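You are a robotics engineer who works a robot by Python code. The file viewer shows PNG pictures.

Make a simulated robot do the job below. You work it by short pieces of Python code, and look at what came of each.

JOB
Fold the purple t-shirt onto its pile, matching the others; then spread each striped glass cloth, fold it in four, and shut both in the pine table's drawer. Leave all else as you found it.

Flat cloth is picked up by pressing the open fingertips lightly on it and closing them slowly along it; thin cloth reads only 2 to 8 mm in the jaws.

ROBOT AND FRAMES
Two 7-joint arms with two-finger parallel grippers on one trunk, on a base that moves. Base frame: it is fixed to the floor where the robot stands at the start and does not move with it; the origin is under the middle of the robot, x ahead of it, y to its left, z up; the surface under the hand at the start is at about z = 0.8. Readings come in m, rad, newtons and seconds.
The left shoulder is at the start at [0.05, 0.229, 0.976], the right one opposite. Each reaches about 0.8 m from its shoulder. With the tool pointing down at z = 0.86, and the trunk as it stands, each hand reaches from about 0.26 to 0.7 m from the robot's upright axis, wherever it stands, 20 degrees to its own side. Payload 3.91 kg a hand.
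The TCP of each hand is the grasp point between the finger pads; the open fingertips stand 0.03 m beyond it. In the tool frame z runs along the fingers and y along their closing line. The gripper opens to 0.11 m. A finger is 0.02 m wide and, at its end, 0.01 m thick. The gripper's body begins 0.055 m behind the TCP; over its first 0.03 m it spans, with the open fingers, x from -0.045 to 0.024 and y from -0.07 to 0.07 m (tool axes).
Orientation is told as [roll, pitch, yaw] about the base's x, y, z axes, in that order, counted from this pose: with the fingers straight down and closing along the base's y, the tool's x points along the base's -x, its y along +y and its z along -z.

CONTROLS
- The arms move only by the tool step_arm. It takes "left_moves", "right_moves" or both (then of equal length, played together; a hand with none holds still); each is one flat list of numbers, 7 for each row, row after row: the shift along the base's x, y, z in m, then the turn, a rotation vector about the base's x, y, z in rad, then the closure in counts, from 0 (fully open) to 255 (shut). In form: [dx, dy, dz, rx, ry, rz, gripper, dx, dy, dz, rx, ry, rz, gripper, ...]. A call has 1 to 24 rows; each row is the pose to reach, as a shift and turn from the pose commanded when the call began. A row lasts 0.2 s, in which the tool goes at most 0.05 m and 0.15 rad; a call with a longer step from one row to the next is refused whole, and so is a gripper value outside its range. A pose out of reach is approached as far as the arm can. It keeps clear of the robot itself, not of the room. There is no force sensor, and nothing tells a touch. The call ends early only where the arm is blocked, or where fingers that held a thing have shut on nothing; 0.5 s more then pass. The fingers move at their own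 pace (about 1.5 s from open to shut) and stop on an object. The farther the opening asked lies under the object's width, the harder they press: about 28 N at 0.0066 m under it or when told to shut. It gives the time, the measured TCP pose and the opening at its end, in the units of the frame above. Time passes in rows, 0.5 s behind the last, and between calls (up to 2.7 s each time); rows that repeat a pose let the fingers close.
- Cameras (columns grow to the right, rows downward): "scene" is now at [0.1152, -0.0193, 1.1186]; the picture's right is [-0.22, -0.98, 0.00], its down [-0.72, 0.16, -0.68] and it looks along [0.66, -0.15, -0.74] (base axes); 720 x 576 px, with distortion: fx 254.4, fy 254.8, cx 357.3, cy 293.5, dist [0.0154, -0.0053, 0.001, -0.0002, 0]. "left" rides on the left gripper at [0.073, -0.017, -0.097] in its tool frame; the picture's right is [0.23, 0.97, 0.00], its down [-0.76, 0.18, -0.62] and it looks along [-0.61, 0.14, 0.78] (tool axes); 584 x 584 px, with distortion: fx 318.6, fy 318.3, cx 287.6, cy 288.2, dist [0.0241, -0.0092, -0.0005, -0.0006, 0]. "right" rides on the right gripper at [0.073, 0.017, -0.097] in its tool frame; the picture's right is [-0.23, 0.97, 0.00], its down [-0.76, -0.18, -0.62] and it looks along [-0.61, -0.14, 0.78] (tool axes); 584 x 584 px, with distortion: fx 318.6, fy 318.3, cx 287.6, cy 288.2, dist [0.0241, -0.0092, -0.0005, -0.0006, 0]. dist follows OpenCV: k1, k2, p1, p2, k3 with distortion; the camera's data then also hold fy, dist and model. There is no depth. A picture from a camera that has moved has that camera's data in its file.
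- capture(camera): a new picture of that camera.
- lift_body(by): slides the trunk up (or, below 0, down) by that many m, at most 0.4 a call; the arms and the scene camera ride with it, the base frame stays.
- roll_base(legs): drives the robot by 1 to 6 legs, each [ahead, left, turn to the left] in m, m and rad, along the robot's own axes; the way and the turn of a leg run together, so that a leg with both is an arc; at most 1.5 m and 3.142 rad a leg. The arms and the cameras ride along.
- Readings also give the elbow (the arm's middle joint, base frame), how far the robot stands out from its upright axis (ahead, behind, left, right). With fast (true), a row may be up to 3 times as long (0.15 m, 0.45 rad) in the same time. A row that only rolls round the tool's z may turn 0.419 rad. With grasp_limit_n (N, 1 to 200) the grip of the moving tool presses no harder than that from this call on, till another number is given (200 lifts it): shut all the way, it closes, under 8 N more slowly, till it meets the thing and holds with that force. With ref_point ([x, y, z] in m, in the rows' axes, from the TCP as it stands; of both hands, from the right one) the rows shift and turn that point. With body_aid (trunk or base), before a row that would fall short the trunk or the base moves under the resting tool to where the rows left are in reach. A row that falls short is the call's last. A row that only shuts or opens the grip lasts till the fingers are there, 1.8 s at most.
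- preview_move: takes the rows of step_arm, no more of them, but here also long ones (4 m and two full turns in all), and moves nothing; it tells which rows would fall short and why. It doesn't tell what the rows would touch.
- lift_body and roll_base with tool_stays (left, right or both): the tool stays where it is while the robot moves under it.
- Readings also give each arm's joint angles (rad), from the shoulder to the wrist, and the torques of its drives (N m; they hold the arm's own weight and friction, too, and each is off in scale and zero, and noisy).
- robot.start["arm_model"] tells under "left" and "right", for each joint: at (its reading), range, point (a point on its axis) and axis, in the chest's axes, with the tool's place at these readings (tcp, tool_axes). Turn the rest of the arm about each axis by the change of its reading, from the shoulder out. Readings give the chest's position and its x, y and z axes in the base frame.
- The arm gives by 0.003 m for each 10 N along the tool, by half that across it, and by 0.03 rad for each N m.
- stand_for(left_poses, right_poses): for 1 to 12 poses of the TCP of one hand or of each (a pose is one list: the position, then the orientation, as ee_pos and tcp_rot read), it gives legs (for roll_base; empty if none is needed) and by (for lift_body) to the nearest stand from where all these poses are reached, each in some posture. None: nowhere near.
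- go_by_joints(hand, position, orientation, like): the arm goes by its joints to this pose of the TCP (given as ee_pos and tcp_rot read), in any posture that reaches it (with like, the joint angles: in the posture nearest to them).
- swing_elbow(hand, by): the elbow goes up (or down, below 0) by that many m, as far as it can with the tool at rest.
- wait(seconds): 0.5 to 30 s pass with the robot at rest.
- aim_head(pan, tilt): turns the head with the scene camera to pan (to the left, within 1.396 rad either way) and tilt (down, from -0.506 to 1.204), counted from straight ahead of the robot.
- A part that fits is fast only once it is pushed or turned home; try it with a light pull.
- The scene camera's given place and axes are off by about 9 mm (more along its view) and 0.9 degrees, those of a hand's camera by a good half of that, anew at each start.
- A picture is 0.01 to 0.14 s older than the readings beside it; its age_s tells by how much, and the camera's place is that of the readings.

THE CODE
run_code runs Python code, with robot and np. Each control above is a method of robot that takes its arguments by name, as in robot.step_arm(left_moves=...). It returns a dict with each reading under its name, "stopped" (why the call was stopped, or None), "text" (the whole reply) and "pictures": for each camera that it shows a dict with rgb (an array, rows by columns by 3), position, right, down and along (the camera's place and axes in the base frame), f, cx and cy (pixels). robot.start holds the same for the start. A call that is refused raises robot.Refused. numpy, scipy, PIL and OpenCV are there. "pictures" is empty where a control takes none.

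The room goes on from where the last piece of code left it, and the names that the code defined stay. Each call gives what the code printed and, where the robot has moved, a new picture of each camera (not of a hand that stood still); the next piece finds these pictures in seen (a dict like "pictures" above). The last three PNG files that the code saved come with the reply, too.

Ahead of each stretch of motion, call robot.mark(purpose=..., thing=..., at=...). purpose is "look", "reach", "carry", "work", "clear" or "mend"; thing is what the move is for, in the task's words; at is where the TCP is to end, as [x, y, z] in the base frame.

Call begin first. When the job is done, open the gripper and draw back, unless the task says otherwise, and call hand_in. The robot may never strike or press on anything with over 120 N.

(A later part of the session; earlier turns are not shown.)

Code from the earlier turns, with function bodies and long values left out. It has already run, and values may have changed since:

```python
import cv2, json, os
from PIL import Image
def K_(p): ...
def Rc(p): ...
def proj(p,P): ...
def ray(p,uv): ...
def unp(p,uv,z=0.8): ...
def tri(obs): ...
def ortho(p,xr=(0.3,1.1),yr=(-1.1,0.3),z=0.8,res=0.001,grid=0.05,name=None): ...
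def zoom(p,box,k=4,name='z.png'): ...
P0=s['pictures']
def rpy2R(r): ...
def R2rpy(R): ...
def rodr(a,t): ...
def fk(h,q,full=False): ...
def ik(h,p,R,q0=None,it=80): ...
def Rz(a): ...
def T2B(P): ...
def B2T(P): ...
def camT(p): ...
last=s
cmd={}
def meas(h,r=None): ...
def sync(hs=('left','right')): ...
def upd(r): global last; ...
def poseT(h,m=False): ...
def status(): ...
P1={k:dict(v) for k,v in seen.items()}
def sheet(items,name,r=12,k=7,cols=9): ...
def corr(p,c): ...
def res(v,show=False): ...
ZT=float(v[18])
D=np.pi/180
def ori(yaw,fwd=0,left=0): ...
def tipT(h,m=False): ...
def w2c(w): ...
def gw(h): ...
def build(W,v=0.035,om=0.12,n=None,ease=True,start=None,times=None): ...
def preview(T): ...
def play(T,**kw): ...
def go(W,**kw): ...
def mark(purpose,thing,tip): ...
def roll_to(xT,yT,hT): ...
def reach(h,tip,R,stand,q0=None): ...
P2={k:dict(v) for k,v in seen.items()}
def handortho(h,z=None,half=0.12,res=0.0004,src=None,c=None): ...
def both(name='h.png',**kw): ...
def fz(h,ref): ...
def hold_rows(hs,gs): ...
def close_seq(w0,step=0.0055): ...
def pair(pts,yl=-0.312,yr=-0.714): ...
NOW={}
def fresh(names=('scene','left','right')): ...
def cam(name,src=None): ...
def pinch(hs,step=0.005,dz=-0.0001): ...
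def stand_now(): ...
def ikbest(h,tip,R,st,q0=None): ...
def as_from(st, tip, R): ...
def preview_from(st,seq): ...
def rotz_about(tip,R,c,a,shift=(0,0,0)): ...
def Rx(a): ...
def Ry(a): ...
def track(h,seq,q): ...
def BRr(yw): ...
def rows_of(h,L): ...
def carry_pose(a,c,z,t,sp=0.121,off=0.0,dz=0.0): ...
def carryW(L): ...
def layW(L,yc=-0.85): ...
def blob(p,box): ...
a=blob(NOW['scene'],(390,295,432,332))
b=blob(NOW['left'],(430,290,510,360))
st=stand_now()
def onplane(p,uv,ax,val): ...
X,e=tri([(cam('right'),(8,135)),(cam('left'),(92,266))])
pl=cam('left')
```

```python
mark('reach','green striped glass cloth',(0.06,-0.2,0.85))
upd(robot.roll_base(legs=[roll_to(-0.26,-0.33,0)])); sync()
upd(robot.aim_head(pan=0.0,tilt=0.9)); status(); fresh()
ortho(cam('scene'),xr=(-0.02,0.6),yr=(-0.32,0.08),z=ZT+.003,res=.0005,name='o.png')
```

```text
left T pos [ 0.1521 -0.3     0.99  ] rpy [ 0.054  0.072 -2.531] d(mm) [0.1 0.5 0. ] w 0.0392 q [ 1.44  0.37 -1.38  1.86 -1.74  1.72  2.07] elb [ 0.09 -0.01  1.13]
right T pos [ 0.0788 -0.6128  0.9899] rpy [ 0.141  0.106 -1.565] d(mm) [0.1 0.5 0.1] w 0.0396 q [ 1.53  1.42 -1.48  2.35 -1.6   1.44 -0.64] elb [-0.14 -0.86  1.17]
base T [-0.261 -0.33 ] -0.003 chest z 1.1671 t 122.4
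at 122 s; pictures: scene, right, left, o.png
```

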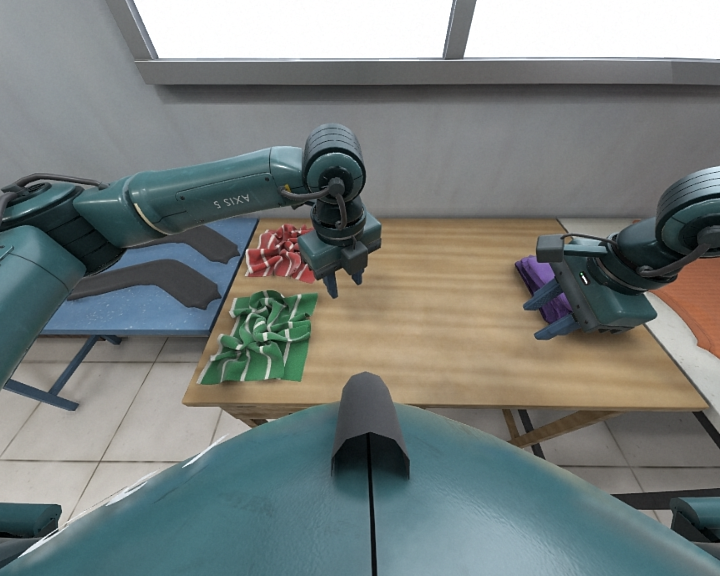

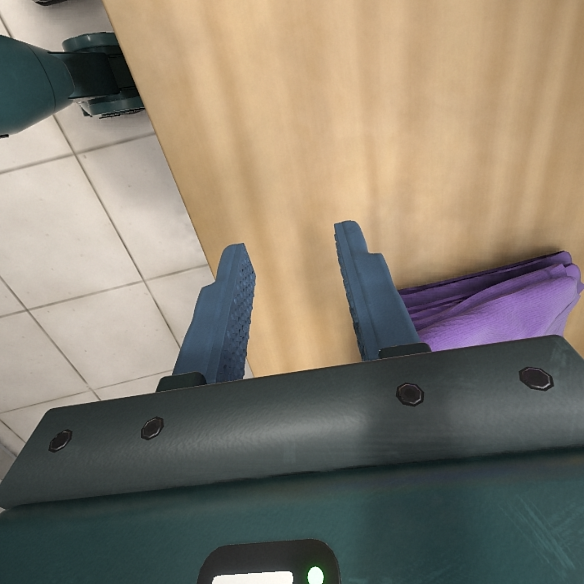

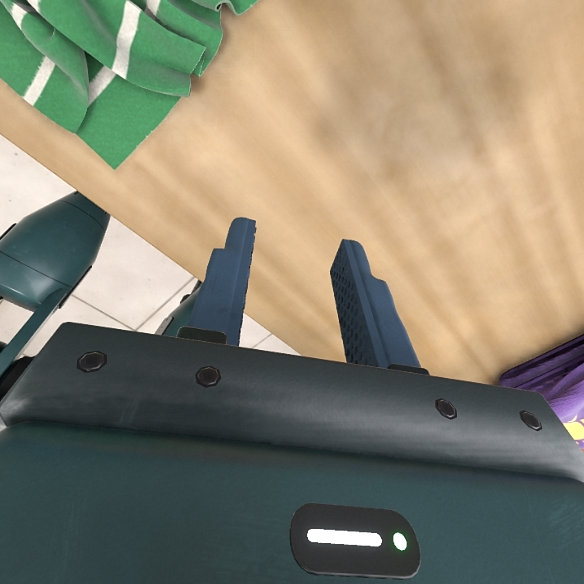

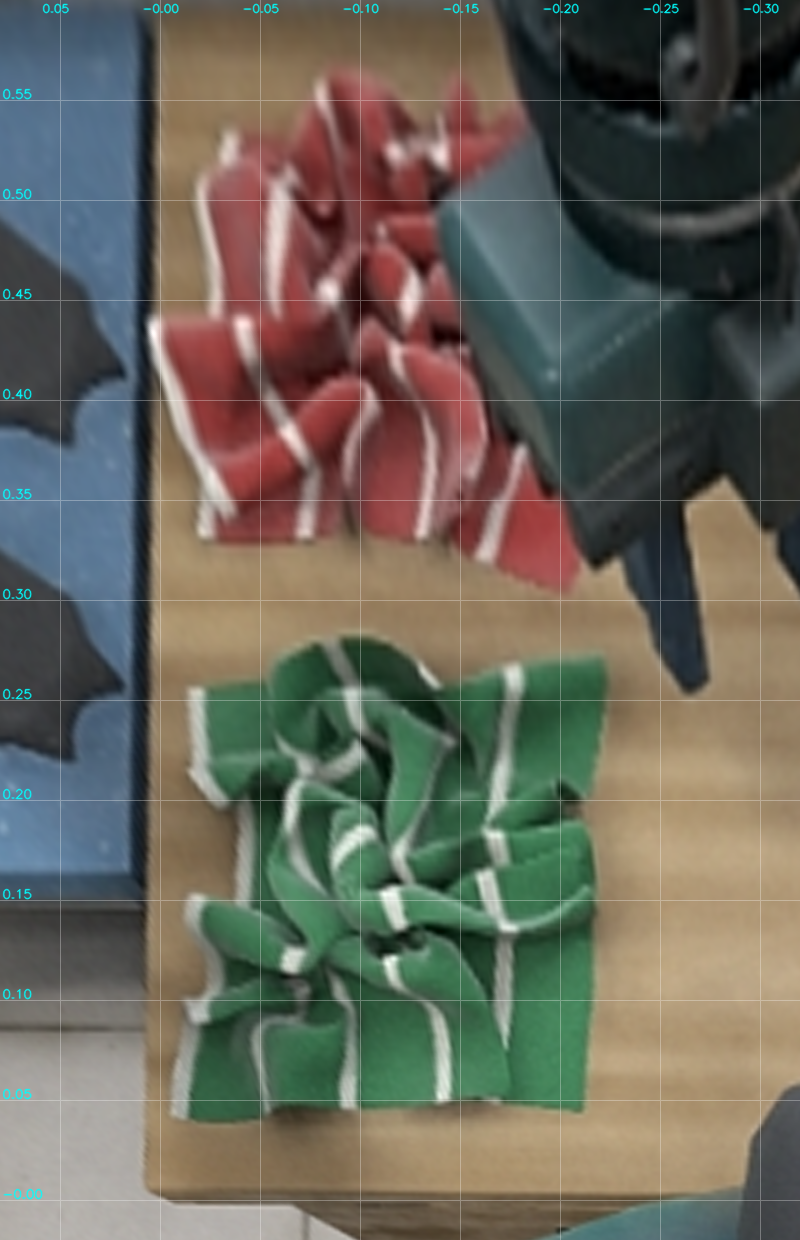

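```python
mark('reach','green striped glass cloth',(0.053,-0.028,0.83))
W={'left':[((0.15,-0.17,0.95),ori(145,2),0.035),((0.09,-0.05,0.91),ori(72),0.03),((0.053,-0.028,0.832),ori(0),0.028)],
   'right':[((0.075,-0.50,0.95),ori(-60,5,4),0.035),((0.065,-0.31,0.91),ori(-30),0.03),((0.058,-0.193,0.835),ori(0),0.026)]}
W2={'left':[((0.14,-0.15,0.94),ori(197,2),0.035),((0.053,-0.028,0.832),ori(180),0.028)],
   'right':[((0.07,-0.38,0.93),ori(-45,4,3),0.035),((0.058,-0.193,0.835),ori(0),0.026)]}
T=build(W2,om=0.135,v=0.04); r=preview(T)
st=stand_now()
for yw in (0,180):
    q=np.array(last['left_joint angles']); q[6]+=np.radians(yw-215)
    print(yw,track('left',[((0.053,-0.028,0.8),ori(yw),st),((0.2,-0.1,1.1),ori(yw,10),st),((0.42,-0.27,1.13),ori(yw,30),st),((0.06,-0.27,0.8),ori(yw),st)],q))
print(track('right',[((0.058,-0.193,0.8),ori(0),st),((0.2,-0.38,1.1),ori(0,10),st),((0.42,-0.58,1.13),ori(0,30),st),((0.06,-0.58,0.8),ori(0),st)],np.array([1.8,.4,-2,2,-1.8,1.2,-1.4])))
```

```text
preview 14 every row is in reach
0 ['0.000[q2 1.3 q5 -2.0 q6 1.3 q7 -2.17]', '0.000[q2 0.9 q5 -1.5 q6 1.9 q7 -2.16]', '0.000[q2 0.1 q5 -2.0 q6 1.5 q7 -2.40]', '0.000[q2 0.5 q5 -2.1 q6 1.6 q7 -1.58]']
180 ['0.000[q2 1.3 q5 -2.0 q6 1.3 q7 0.97]', '0.000[q2 0.9 q5 -1.5 q6 1.9 q7 0.98]', '0.000[q2 0.1 q5 -2.0 q6 1.5 q7 0.74]', '0.000[q2 0.5 q5 -2.1 q6 1.6 q7 1.56]']
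['0.000[q2 -0.2 q5 -1.6 q6 1.2 q7 -1.40]', '0.000[q2 0.4 q5 -1.3 q6 1.6 q7 -1.88]', '0.000[q2 0.6 q5 -1.6 q6 1.3 q7 -2.61]', '0.000[q2 1.1 q5 -2.0 q6 1.2 q7 -1.94]']
at 122 s; pictures: scene
```

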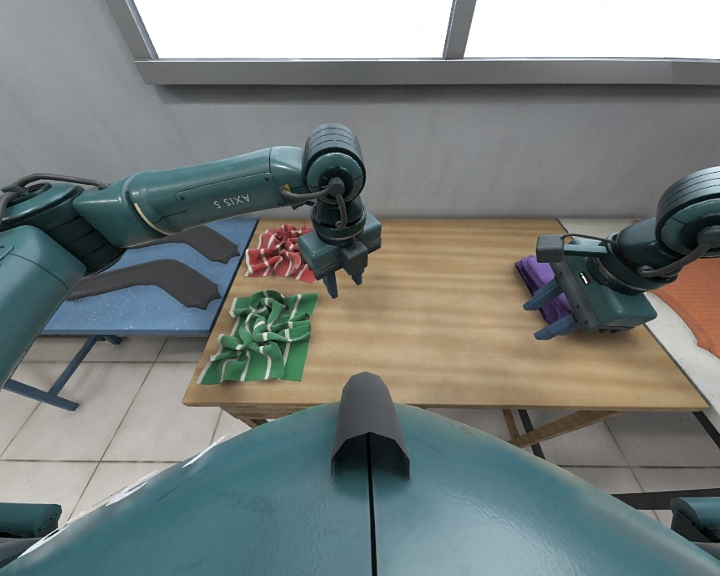

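```python
play(T); status(); fresh(); both(z=ZT+.002,half=0.09,res=0.0003)
```

```text
left T pos [ 0.0527 -0.0269  0.862 ] rpy [ 0.000e+00  2.000e-03 -3.139e+00] d(mm) [-0.3  1.1  0. ] w 0.0272 q [ 1.07  1.36 -1.47  2.27 -1.91  1.34  0.96] elb [-0.13  0.2   1.13]
right T pos [ 0.0574 -0.1928  0.8647] rpy [ 0.003  0.    -0.003] d(mm) [-0.6  0.2 -0.3] w 0.0264 q [ 1.37 -0.16 -1.74  1.54 -1.77  1.43 -1.4 ] elb [ 0.09 -0.49  1.1 ]
base T [-0.261 -0.33 ] -0.003 chest z 1.1656 t 125.7
at 126 s; pictures: scene, right, left, h.png
```

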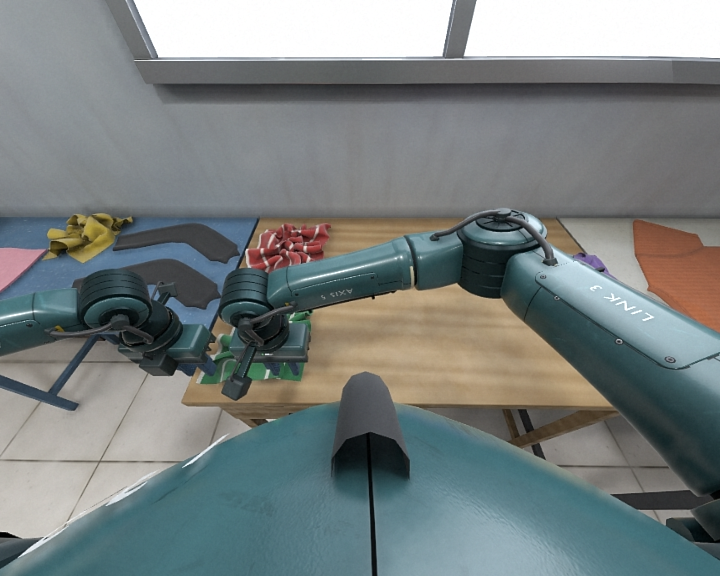

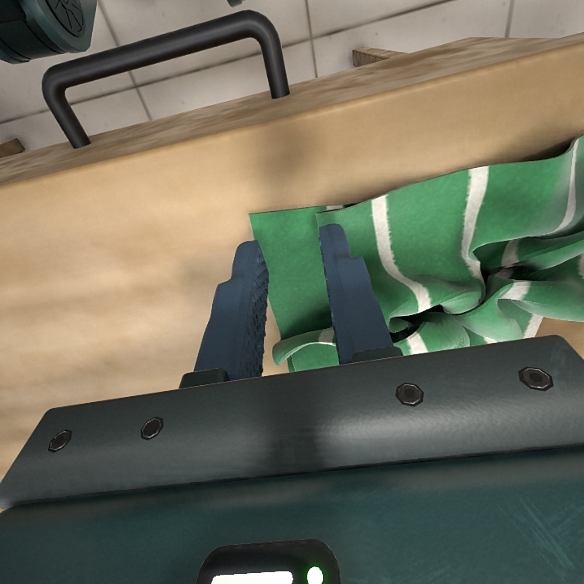

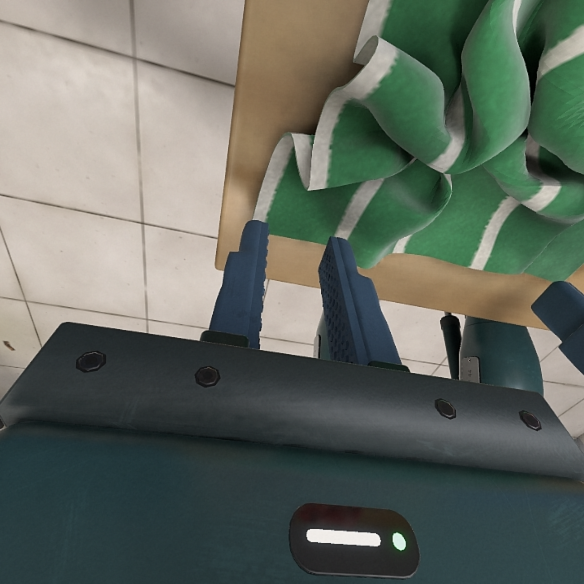

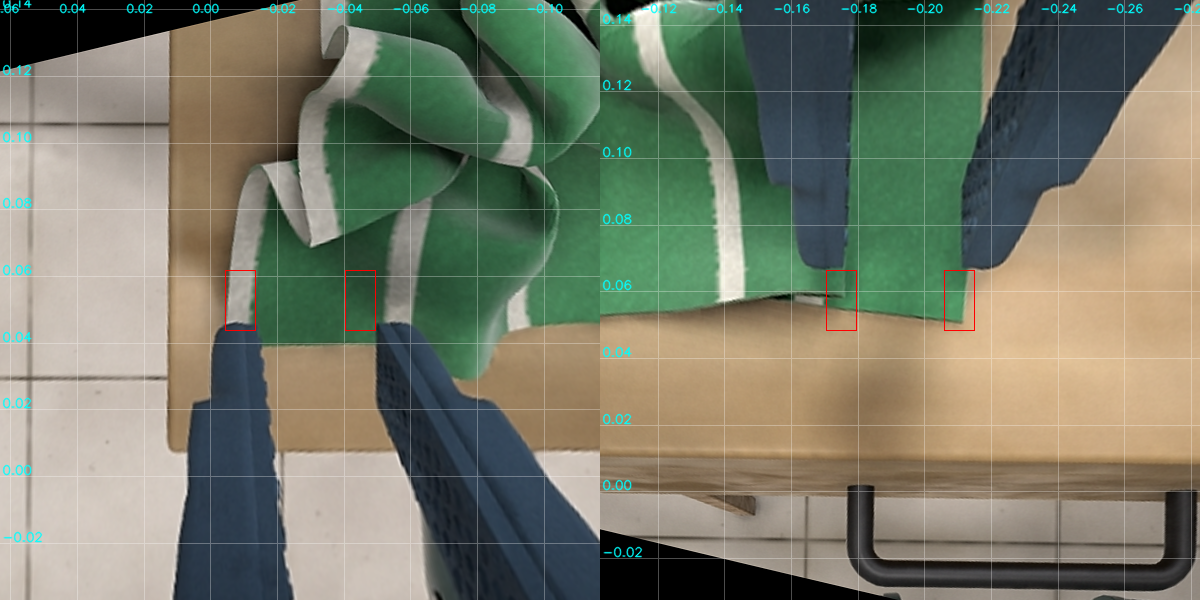

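```python
def dev(h): return (meas(h)[0]-cmd[h][0])[2]
def settle(hs,want=0.0021,tol=0.0007,tries=3):
    for k in range(tries):
        d={h:dev(h) for h in hs}; print('dev',{h:round(x*1000,1) for h,x in d.items()})
        if all(abs(x-want)<tol for x in d.values()): return True
        W={}
        for h in hs:
            x=d[h]; dz=0 if abs(x-want)<tol else (-0.0022 if x<0.0007 else x-want)
            W[h]=[(tipT(h)+[0,0,dz],None,None)]
        go(W,n=1)
    print('dev',{h:round(dev(h)*1000,1) for h in hs})
def leanT(yaw,a):  # lean about the closing line, so both tips stay level; a>0: wrist away from the camera's side
    return ori(yaw)@rodr([0,1,0],a*D)
RG=leanT(-45,6); print(RG[:,2])
W={'left':[((0.051,-0.029,0.815),None,0.027),((0.051,-0.029,0.7985),None,0.027)],'right':[((0.074,-0.195,0.82),RG,0.027),((0.074,-0.195,0.802),RG,0.027)]}
T=build(W,v=0.012,om=0.14); r=preview(T)
if 'every row' in r['text']:
    play(T); settle(('left','right')); status(); fresh(); both(z=ZT+.002,half=0.09,res=0.0003)
```

```text
[-0.07391279  0.07391279 -0.9945219 ]
preview 9 every row is in reach
dev {'left': np.float64(2.1), 'right': np.float64(2.4)}
left T pos [ 0.051  -0.0288  0.8306] rpy [ 0.000e+00  2.000e-03 -3.138e+00] d(mm) [0.  0.2 2.1] w 0.0276 q [ 1.05  1.32 -1.56  2.22 -1.99  1.26  0.98] elb [-0.12  0.2   1.12]
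right T pos [ 0.0766 -0.1966  0.8342] rpy [-0.002  0.105 -0.785] d(mm) [0.4 0.6 2.4] w 0.0264 q [ 1.26 -0.1  -1.71  1.46 -1.8   1.36 -0.77] elb [ 0.08 -0.51  1.07]
base T [-0.261 -0.33 ] -0.003 chest z 1.1669 t 128.0
at 128 s; pictures: scene, right, left, h.png
```

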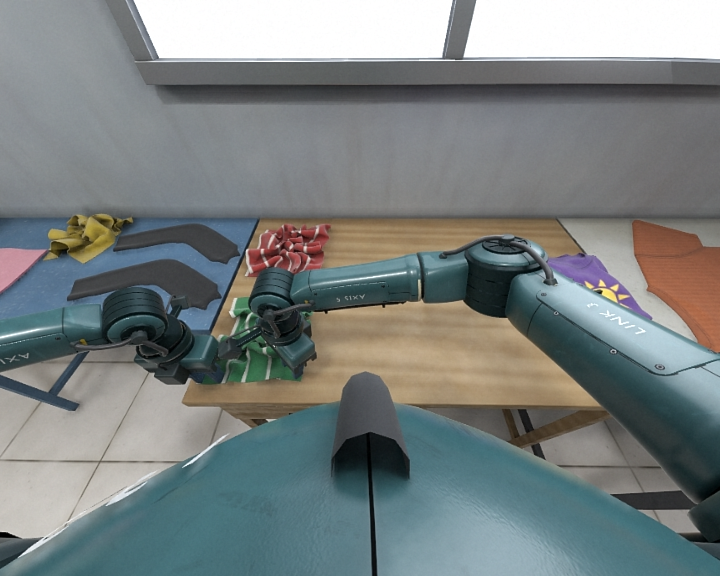

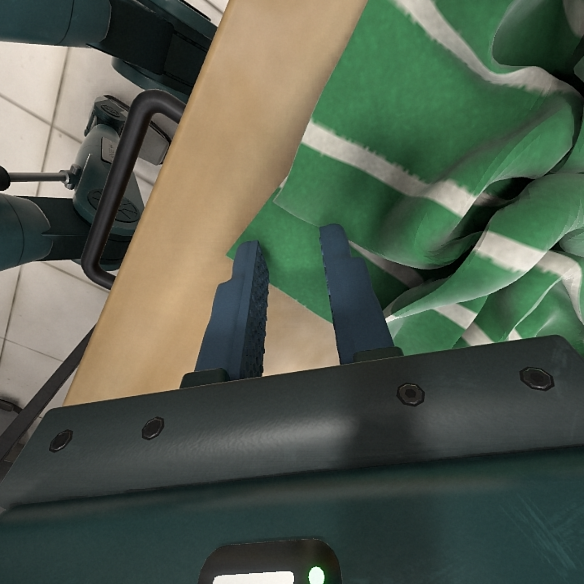

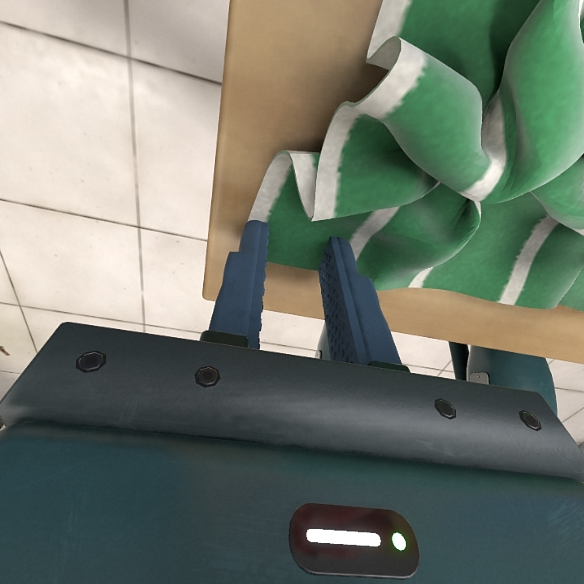

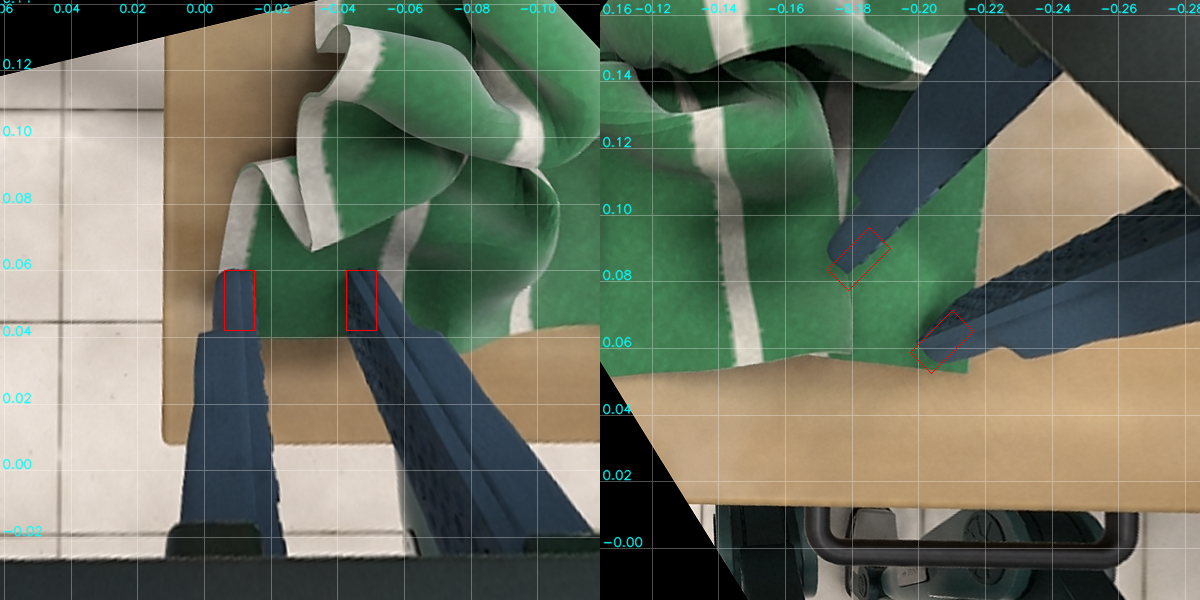

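```python
mark('work','green striped glass cloth',(0.12,-0.04,0.98))
pinch(('left','right'),step=0.005); status()
if min(last['left_grip_width'],last['right_grip_width'])>0.0008:
    go({'left':[((0.053,-0.029,0.83),None,None),((0.09,-0.035,0.92),None,None)],'right':[((0.074,-0.197,0.833),None,None),((0.10,-0.235,0.923),leanT(-45,3),None)]},v=0.025); status()
```

```text
left T pos [ 0.0516 -0.0296  0.8306] rpy [-3.000e-03  0.000e+00 -3.139e+00] d(mm) [ 0.6 -0.6  2.4] w 0.0028 q [ 1.05  1.31 -1.56  2.22 -1.99  1.27  0.98] elb [-0.12  0.2   1.12]
right T pos [ 0.0762 -0.1966  0.8343] rpy [ 0.     0.101 -0.791] d(mm) [-0.   0.6  2.8] w 0.0028 q [ 1.26 -0.1  -1.71  1.46 -1.8   1.36 -0.76] elb [ 0.08 -0.51  1.07]
base T [-0.261 -0.33 ] -0.003 chest z 1.1667 t 134.3
left T pos [ 0.09   -0.0348  0.9503] rpy [-2.000e-03 -2.000e-03 -3.137e+00] d(mm) [-0.   0.2  0.3] w 0.0028 q [ 1.27  1.29 -1.34  2.22 -1.67  1.58  0.93] elb [-0.11  0.19  1.14]
right T pos [ 0.1013 -0.2357  0.9531] rpy [ 0.     0.049 -0.783] d(mm) [0.2 0.4 0.1] w 0.0024 q [ 1.47  0.01 -1.55  1.63 -1.63  1.56 -0.75] elb [ 0.1  -0.54  1.14]
base T [-0.261 -0.33 ] -0.003 chest z 1.1665 t 136.2
at 136 s; pictures: scene, right, left
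```

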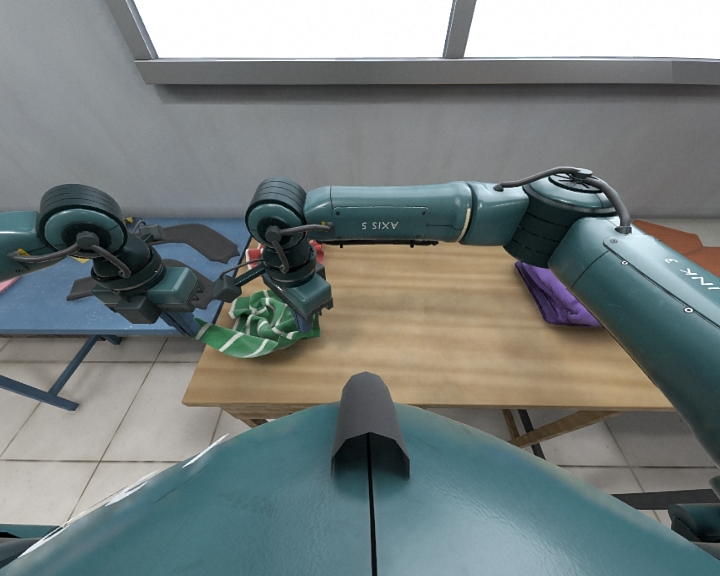

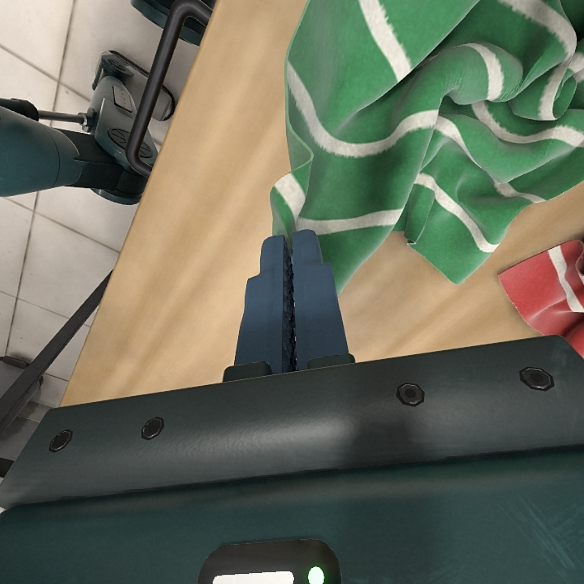

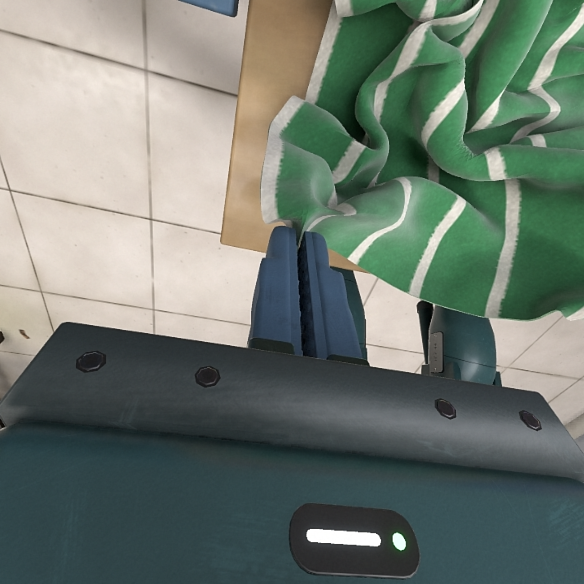

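```python
W={'left':[((0.13,-0.07,1.04),ori(180,5),None),((0.20,-0.19,1.14),ori(180,14),None),((0.30,-0.31,1.17),ori(180,24),None)],
   'right':[((0.14,-0.275,1.043),ori(-45,5),None),((0.21,-0.40,1.143),ori(-45,14),None),((0.31,-0.52,1.173),ori(-45,24),None)]}
T=build(W,v=0.035); r=preview(T)
if 'every row' in r['text']: play(T)
status(); fresh()
def wall(p,x,yr,zr,res=0.0005,name=None,grid=0.02):
    zs=np.arange(zr[1],zr[0],-res); ys=np.arange(yr[1],yr[0],-res); Z,Y=np.meshgrid(zs,ys,indexing='ij')
    uv=proj(p,np.stack([np.full_like(Y,x),Y,Z],-1)).astype(np.float32); o=cv2.remap(p['rgb'],uv[...,0],uv[...,1],cv2.INTER_CUBIC); o2=o.copy()
    for z in np.arange(np.ceil(zr[0]/grid)*grid,zr[1],grid):
        r_=int(round((zr[1]-z)/res)); cv2.line(o2,(0,r_),(o.shape[1],r_),(255,255,255),1); cv2.putText(o,'%.2f'%z,(2,r_-2),0,0.4,(0,255,255),1,cv2.LINE_AA)
    for y in np.arange(np.ceil(yr[0]/grid)*grid,yr[1],grid):
        c=int(round((yr[1]-y)/res)); cv2.line(o2,(c,0),(c,o.shape[0]),(255,255,255),1); cv2.putText(o,'%.2f'%-y,(c-14,12),0,0.36,(0,255,255),1,cv2.LINE_AA)
    o=cv2.addWeighted(o,0.8,o2,0.2,0)
    if name: Image.fromarray(o).save(name)
wall(cam('scene'),0.305,(-0.66,-0.18),(0.78,1.24),name='o.png')
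```

```text
preview 15 every row is in reach
left T pos [ 0.2882 -0.3104  1.1972] rpy [ 3.000e-03  4.170e-01 -3.138e+00] d(mm) [ 0.4 -0.4 -0.2] w 0.0028 q [ 1.94  0.21 -1.44  1.29 -1.65  1.67  1.08] elb [ 0.08 -0.06  1.28]
right T pos [ 0.2983 -0.5201  1.2004] rpy [ 0.307 -0.291 -0.832] d(mm) [ 0.5 -0.1 -0. ] w 0.0024 q [ 1.92  0.64 -1.43  1.47 -1.63  1.67 -1.53] elb [ 0.03 -0.73  1.26]
base T [-0.261 -0.33 ] -0.003 chest z 1.1672 t 139.9
at 140 s; pictures: scene, right, left, o.png
```

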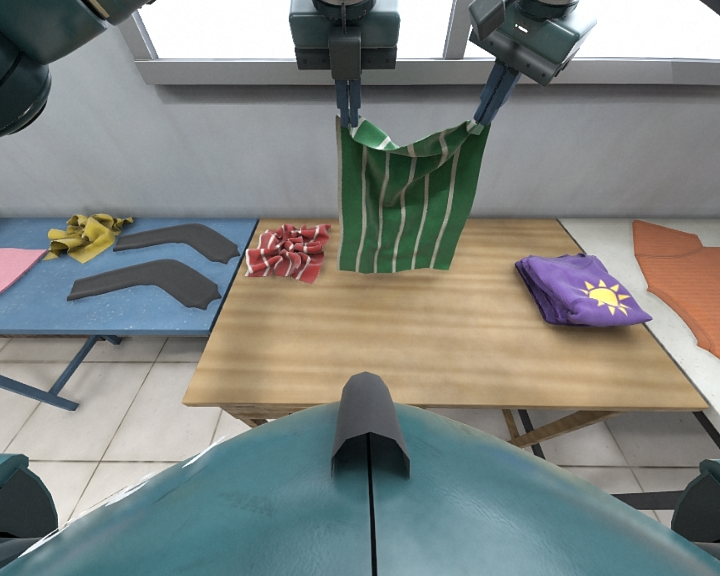

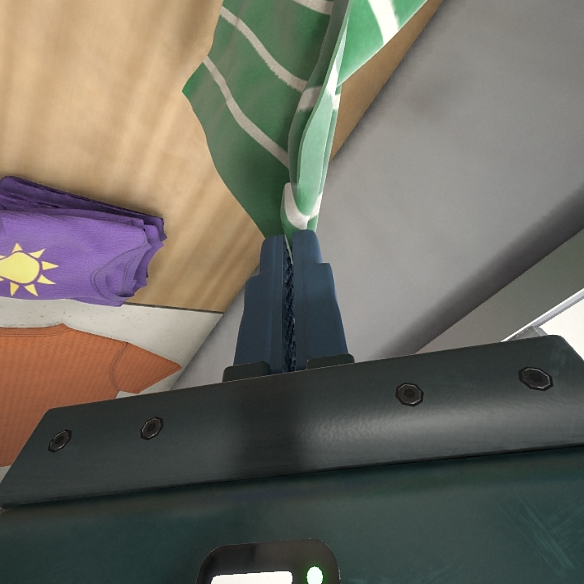

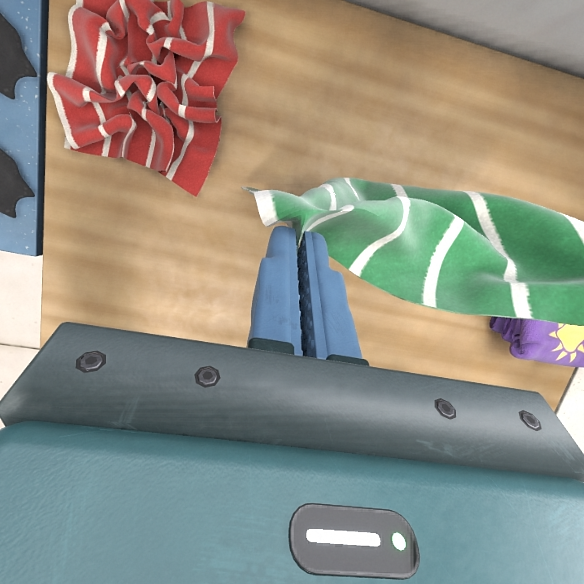

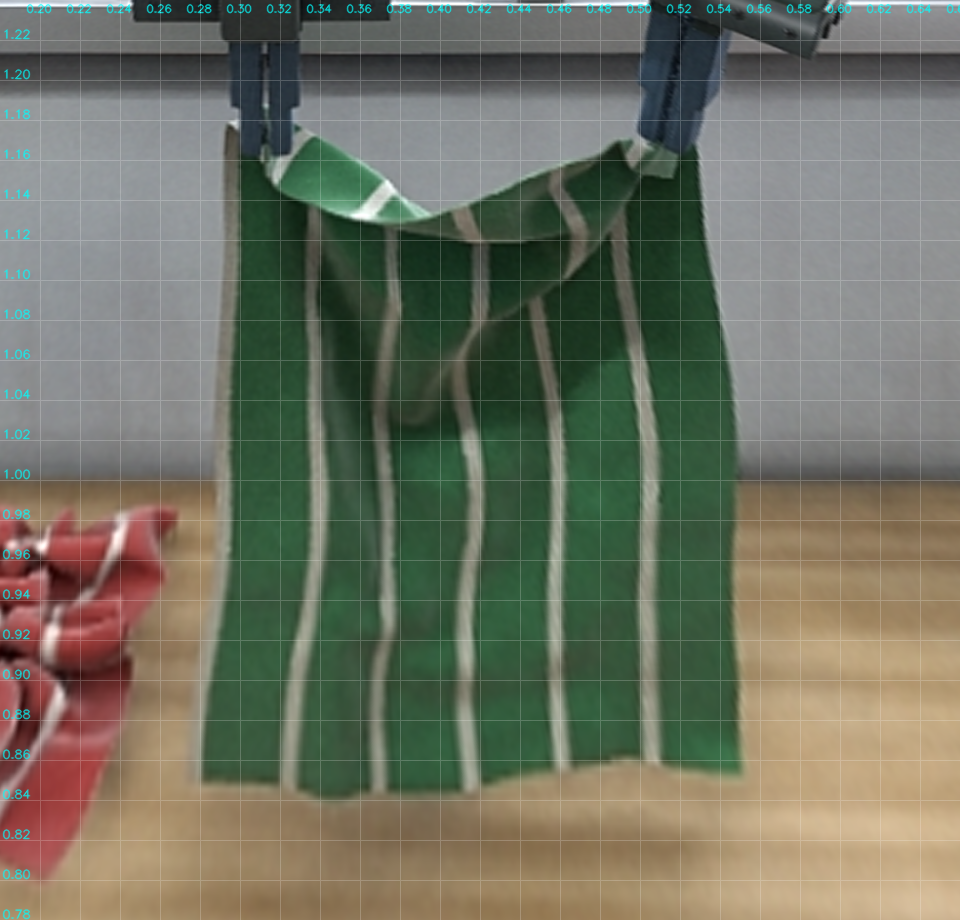

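```python
mark('work','green striped glass cloth',(0.065,-0.32,0.803))
def spreadW(L,yl,yr,Rl,Rr):
    W={'left':[],'right':[]}
    for x,z,f,k in L:   # k: 0 hanging .. 1 lying
        W['left'].append(((x,yl,z),Ry(-f)@Rl,None)); W['right'].append(((x+0.004+0.011*k,yr,z+0.003-0.011*(1-k)),Ry(-f)@Rr,None))
    return W
T=build(spreadW([(0.39,1.16,29,0),(0.415,1.135,31,0),(0.375,1.105,28,0.05),(0.29,1.04,22,0.2),(0.20,0.96,14,0.45)],-0.32,-0.547,ori(180),ori(-45)),v=0.025); r=preview(T)
if 'every row' in r['text']: play(T)
status()
```

```text
preview 18 every row is in reach
left T pos [ 0.1927 -0.3196  0.9891] rpy [ 2.000e-03  2.440e-01 -3.141e+00] d(mm) [-0.1  0.4 -0. ] w 0.0028 q [ 1.64  0.31 -1.62  1.77 -1.76  1.5   1.47] elb [ 0.09 -0.02  1.19]
right T pos [ 0.2013 -0.5464  0.9861] rpy [ 0.175 -0.174 -0.799] d(mm) [-0.4  0.6  0. ] w 0.0024 q [ 1.59  0.94 -1.58  1.99 -1.77  1.45 -1.29] elb [-0.01 -0.8   1.17]
base T [-0.261 -0.33 ] -0.003 chest z 1.1664 t 143.9
at 144 s; pictures: scene, right, left
```

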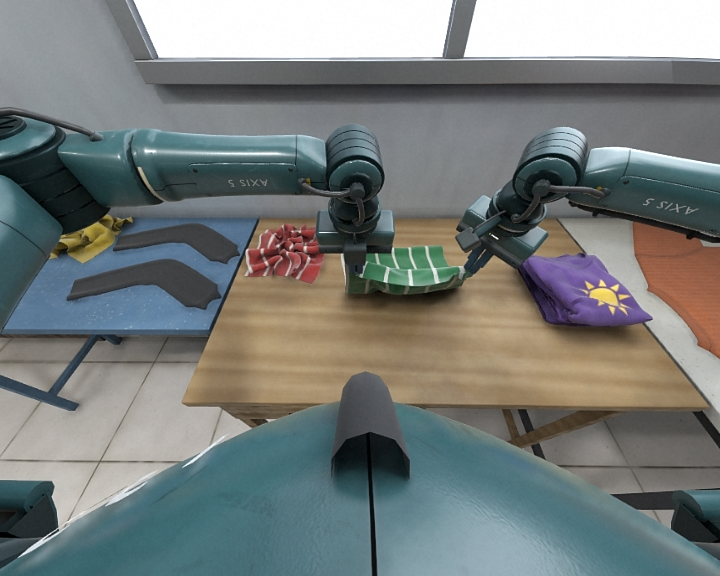

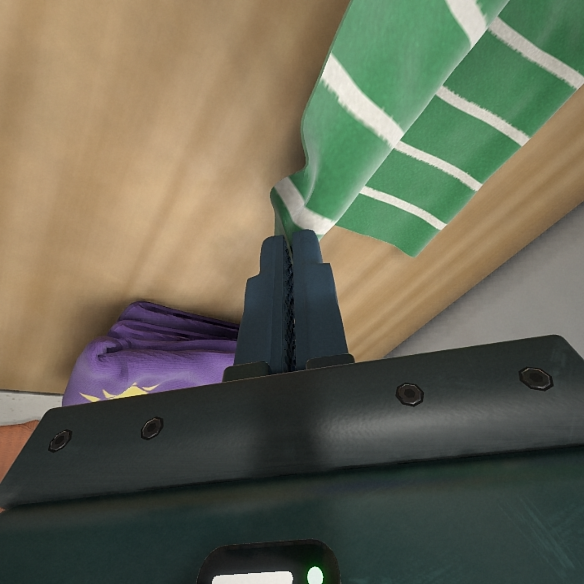

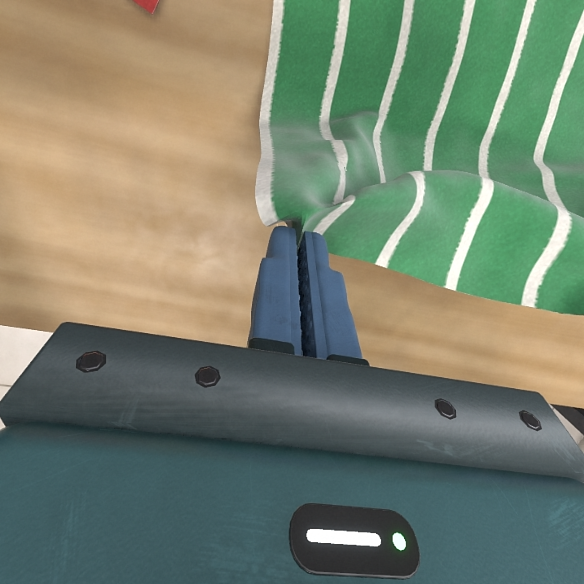

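```python
T=build(spreadW([(0.125,0.885,7,0.7),(0.075,0.825,2,0.95),(0.06,0.805,0,1)],-0.317,-0.551,ori(180),ori(-45)),v=0.022); r=preview(T)
if 'every row' in r['text']: play(T)
status(); fresh(); both(z=ZT+.002,half=0.09,res=0.0003)
ortho(cam('scene'),xr=(-0.02,0.48),yr=(-0.68,-0.18),z=ZT+.002,res=.0005,name='o.png')
```

```text
preview 12 every row is in reach
left T pos [ 0.0602 -0.317   0.8353] rpy [ 0.    -0.004 -3.139] d(mm) [ 0.2 -0.   0.3] w 0.0028 q [ 1.33  0.31 -1.81  1.96 -1.91  1.38  1.71] elb [ 0.08 -0.02  1.09]
right T pos [ 0.0753 -0.5505  0.8377] rpy [ 0.     0.002 -0.783] d(mm) [ 0.3  0.5 -0.3] w 0.0024 q [ 1.3   1.03 -1.78  2.18 -1.95  1.3  -1.14] elb [-0.04 -0.81  1.12]
base T [-0.261 -0.33 ] -0.003 chest z 1.1669 t 146.9
at 147 s; pictures: scene, right, left, h.png, o.png
```

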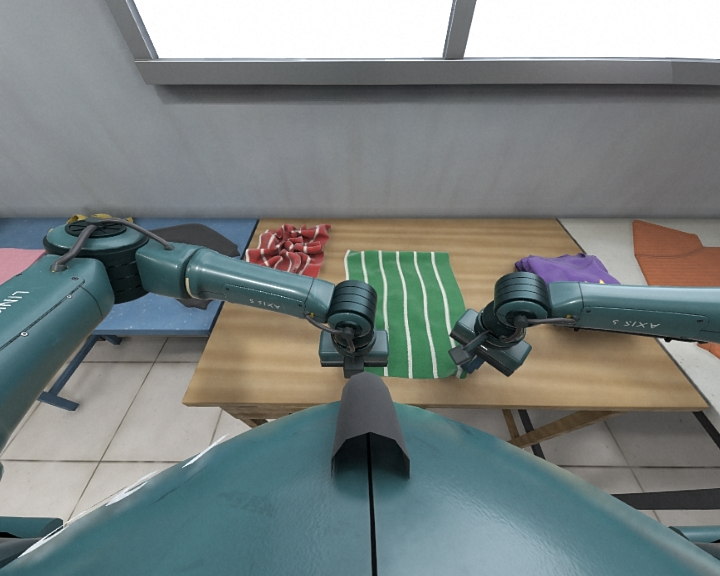

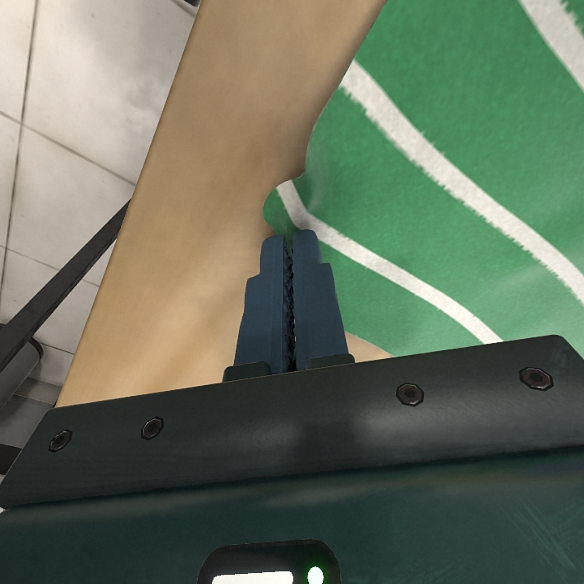

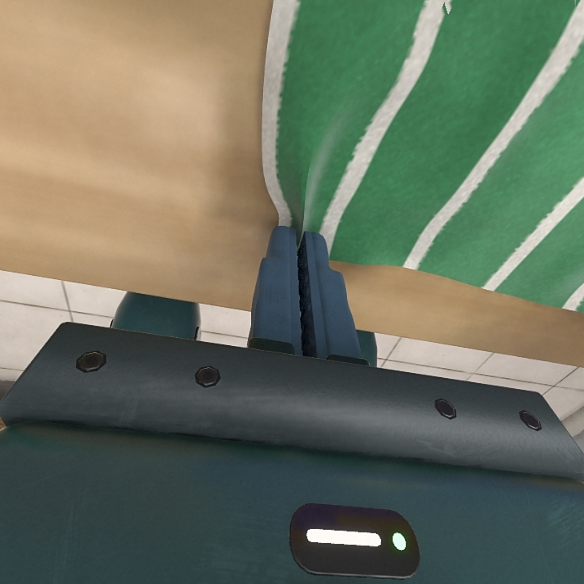

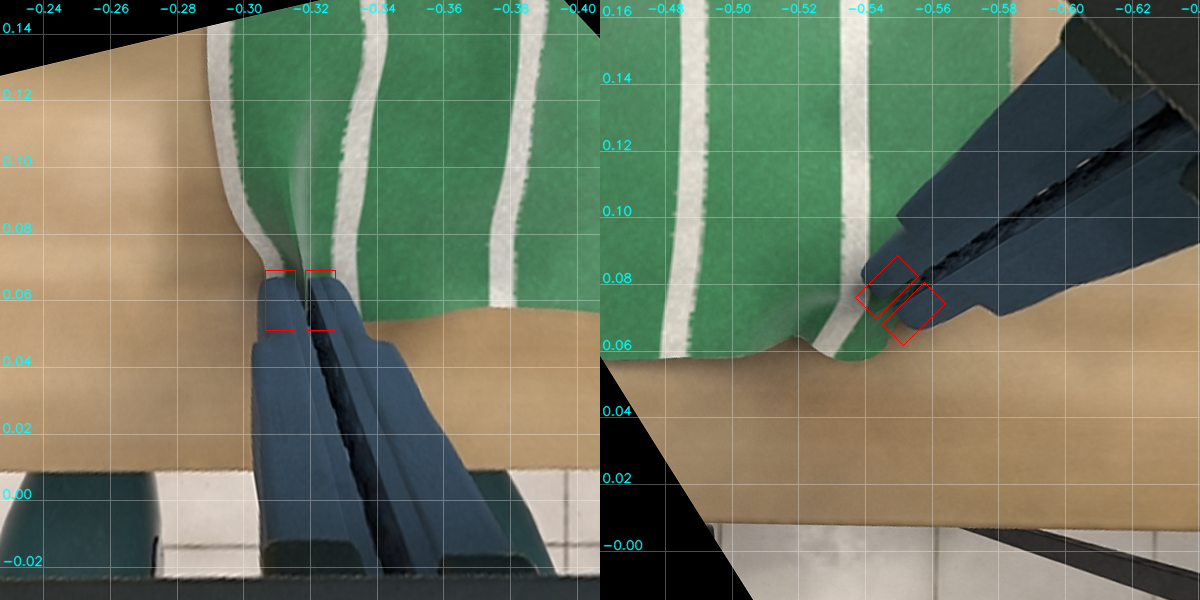

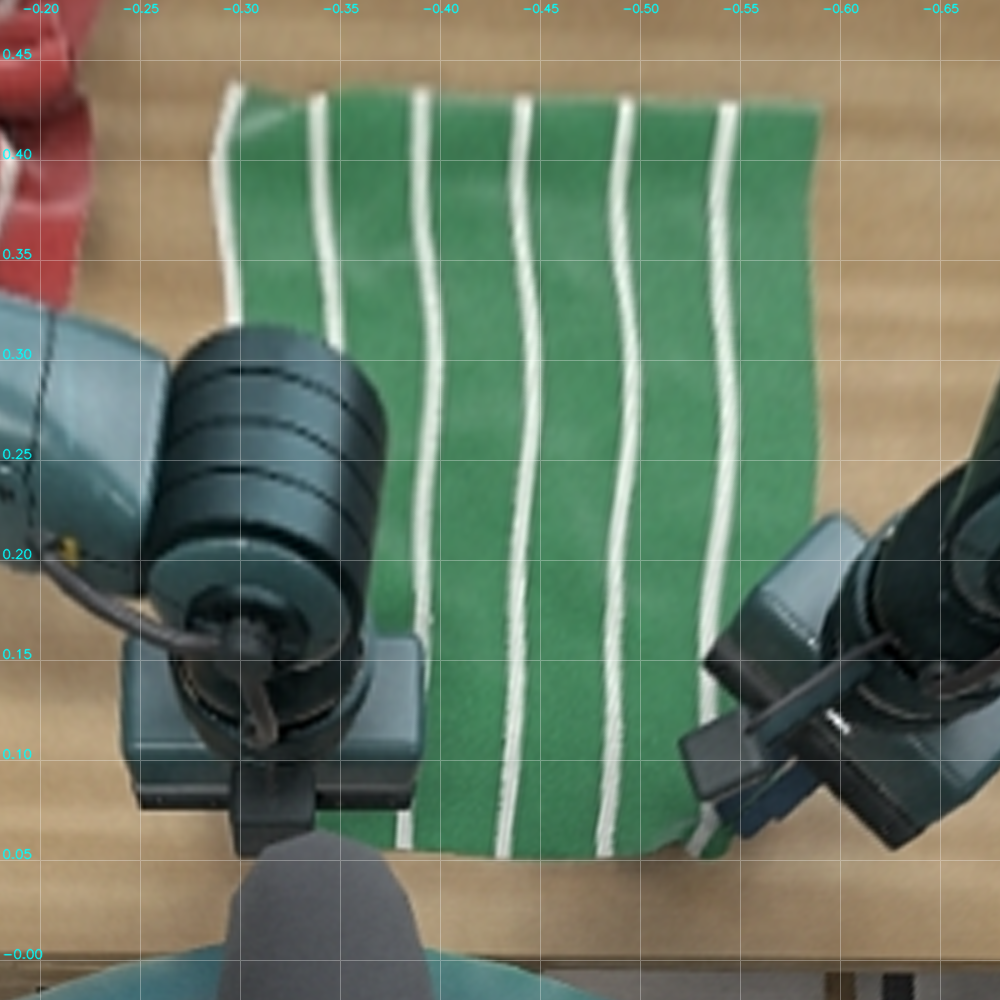

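```python
mark('clear','green striped glass cloth',(0.07,-0.305,0.86))
W={'left':[((0.06,-0.317,0.8003),None,None),((0.06,-0.303,0.8003),None,0.03),((0.06,-0.303,0.802),None,0.03),((0.065,-0.303,0.84),None,0.032),((0.15,-0.30,0.88),ori(135),0.034),((0.242,-0.305,0.835),ori(90),0.034)],
   'right':[((0.075,-0.553,0.8035),None,None),((0.065,-0.564,0.8035),None,0.03),((0.065,-0.564,0.805),None,0.03),((0.07,-0.565,0.843),None,0.032),((0.155,-0.58,0.883),ori(-68),0.034),((0.242,-0.577,0.838),ori(-90),0.034)]}
T=build(W,v=0.035,om=0.14,times=[1.5,5,1.5,1.5,0,0]); r=preview(T)
if 'every row' in r['text']: play(T)
status(); fresh(); both(z=ZT+.002,half=0.09,res=0.0003)
ortho(cam('scene'),xr=(-0.02,0.48),yr=(-0.68,-0.18),z=ZT+.002,res=.0005,name='o.png')
```

```text
preview 23 every row is in reach
left T pos [ 0.2419 -0.3043  0.8647] rpy [ 0.005 -0.002  1.57 ] d(mm) [-0.1  0.7 -0.3] w 0.0344 q [ 1.44  0.22 -1.74  1.31 -1.64  1.35 -0.46] elb [ 0.1  -0.05  1.12]
right T pos [ 0.2423 -0.5768  0.8681] rpy [ 0.002 -0.002 -1.569] d(mm) [0.3 0.2 0.1] w 0.034 q [ 1.39  0.79 -1.65  1.54 -1.7   1.36 -0.8 ] elb [ 0.02 -0.76  1.12]
base T [-0.261 -0.33 ] -0.003 chest z 1.1669 t 152.0
at 152 s; pictures: scene, right, left, h.png, o.png
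```

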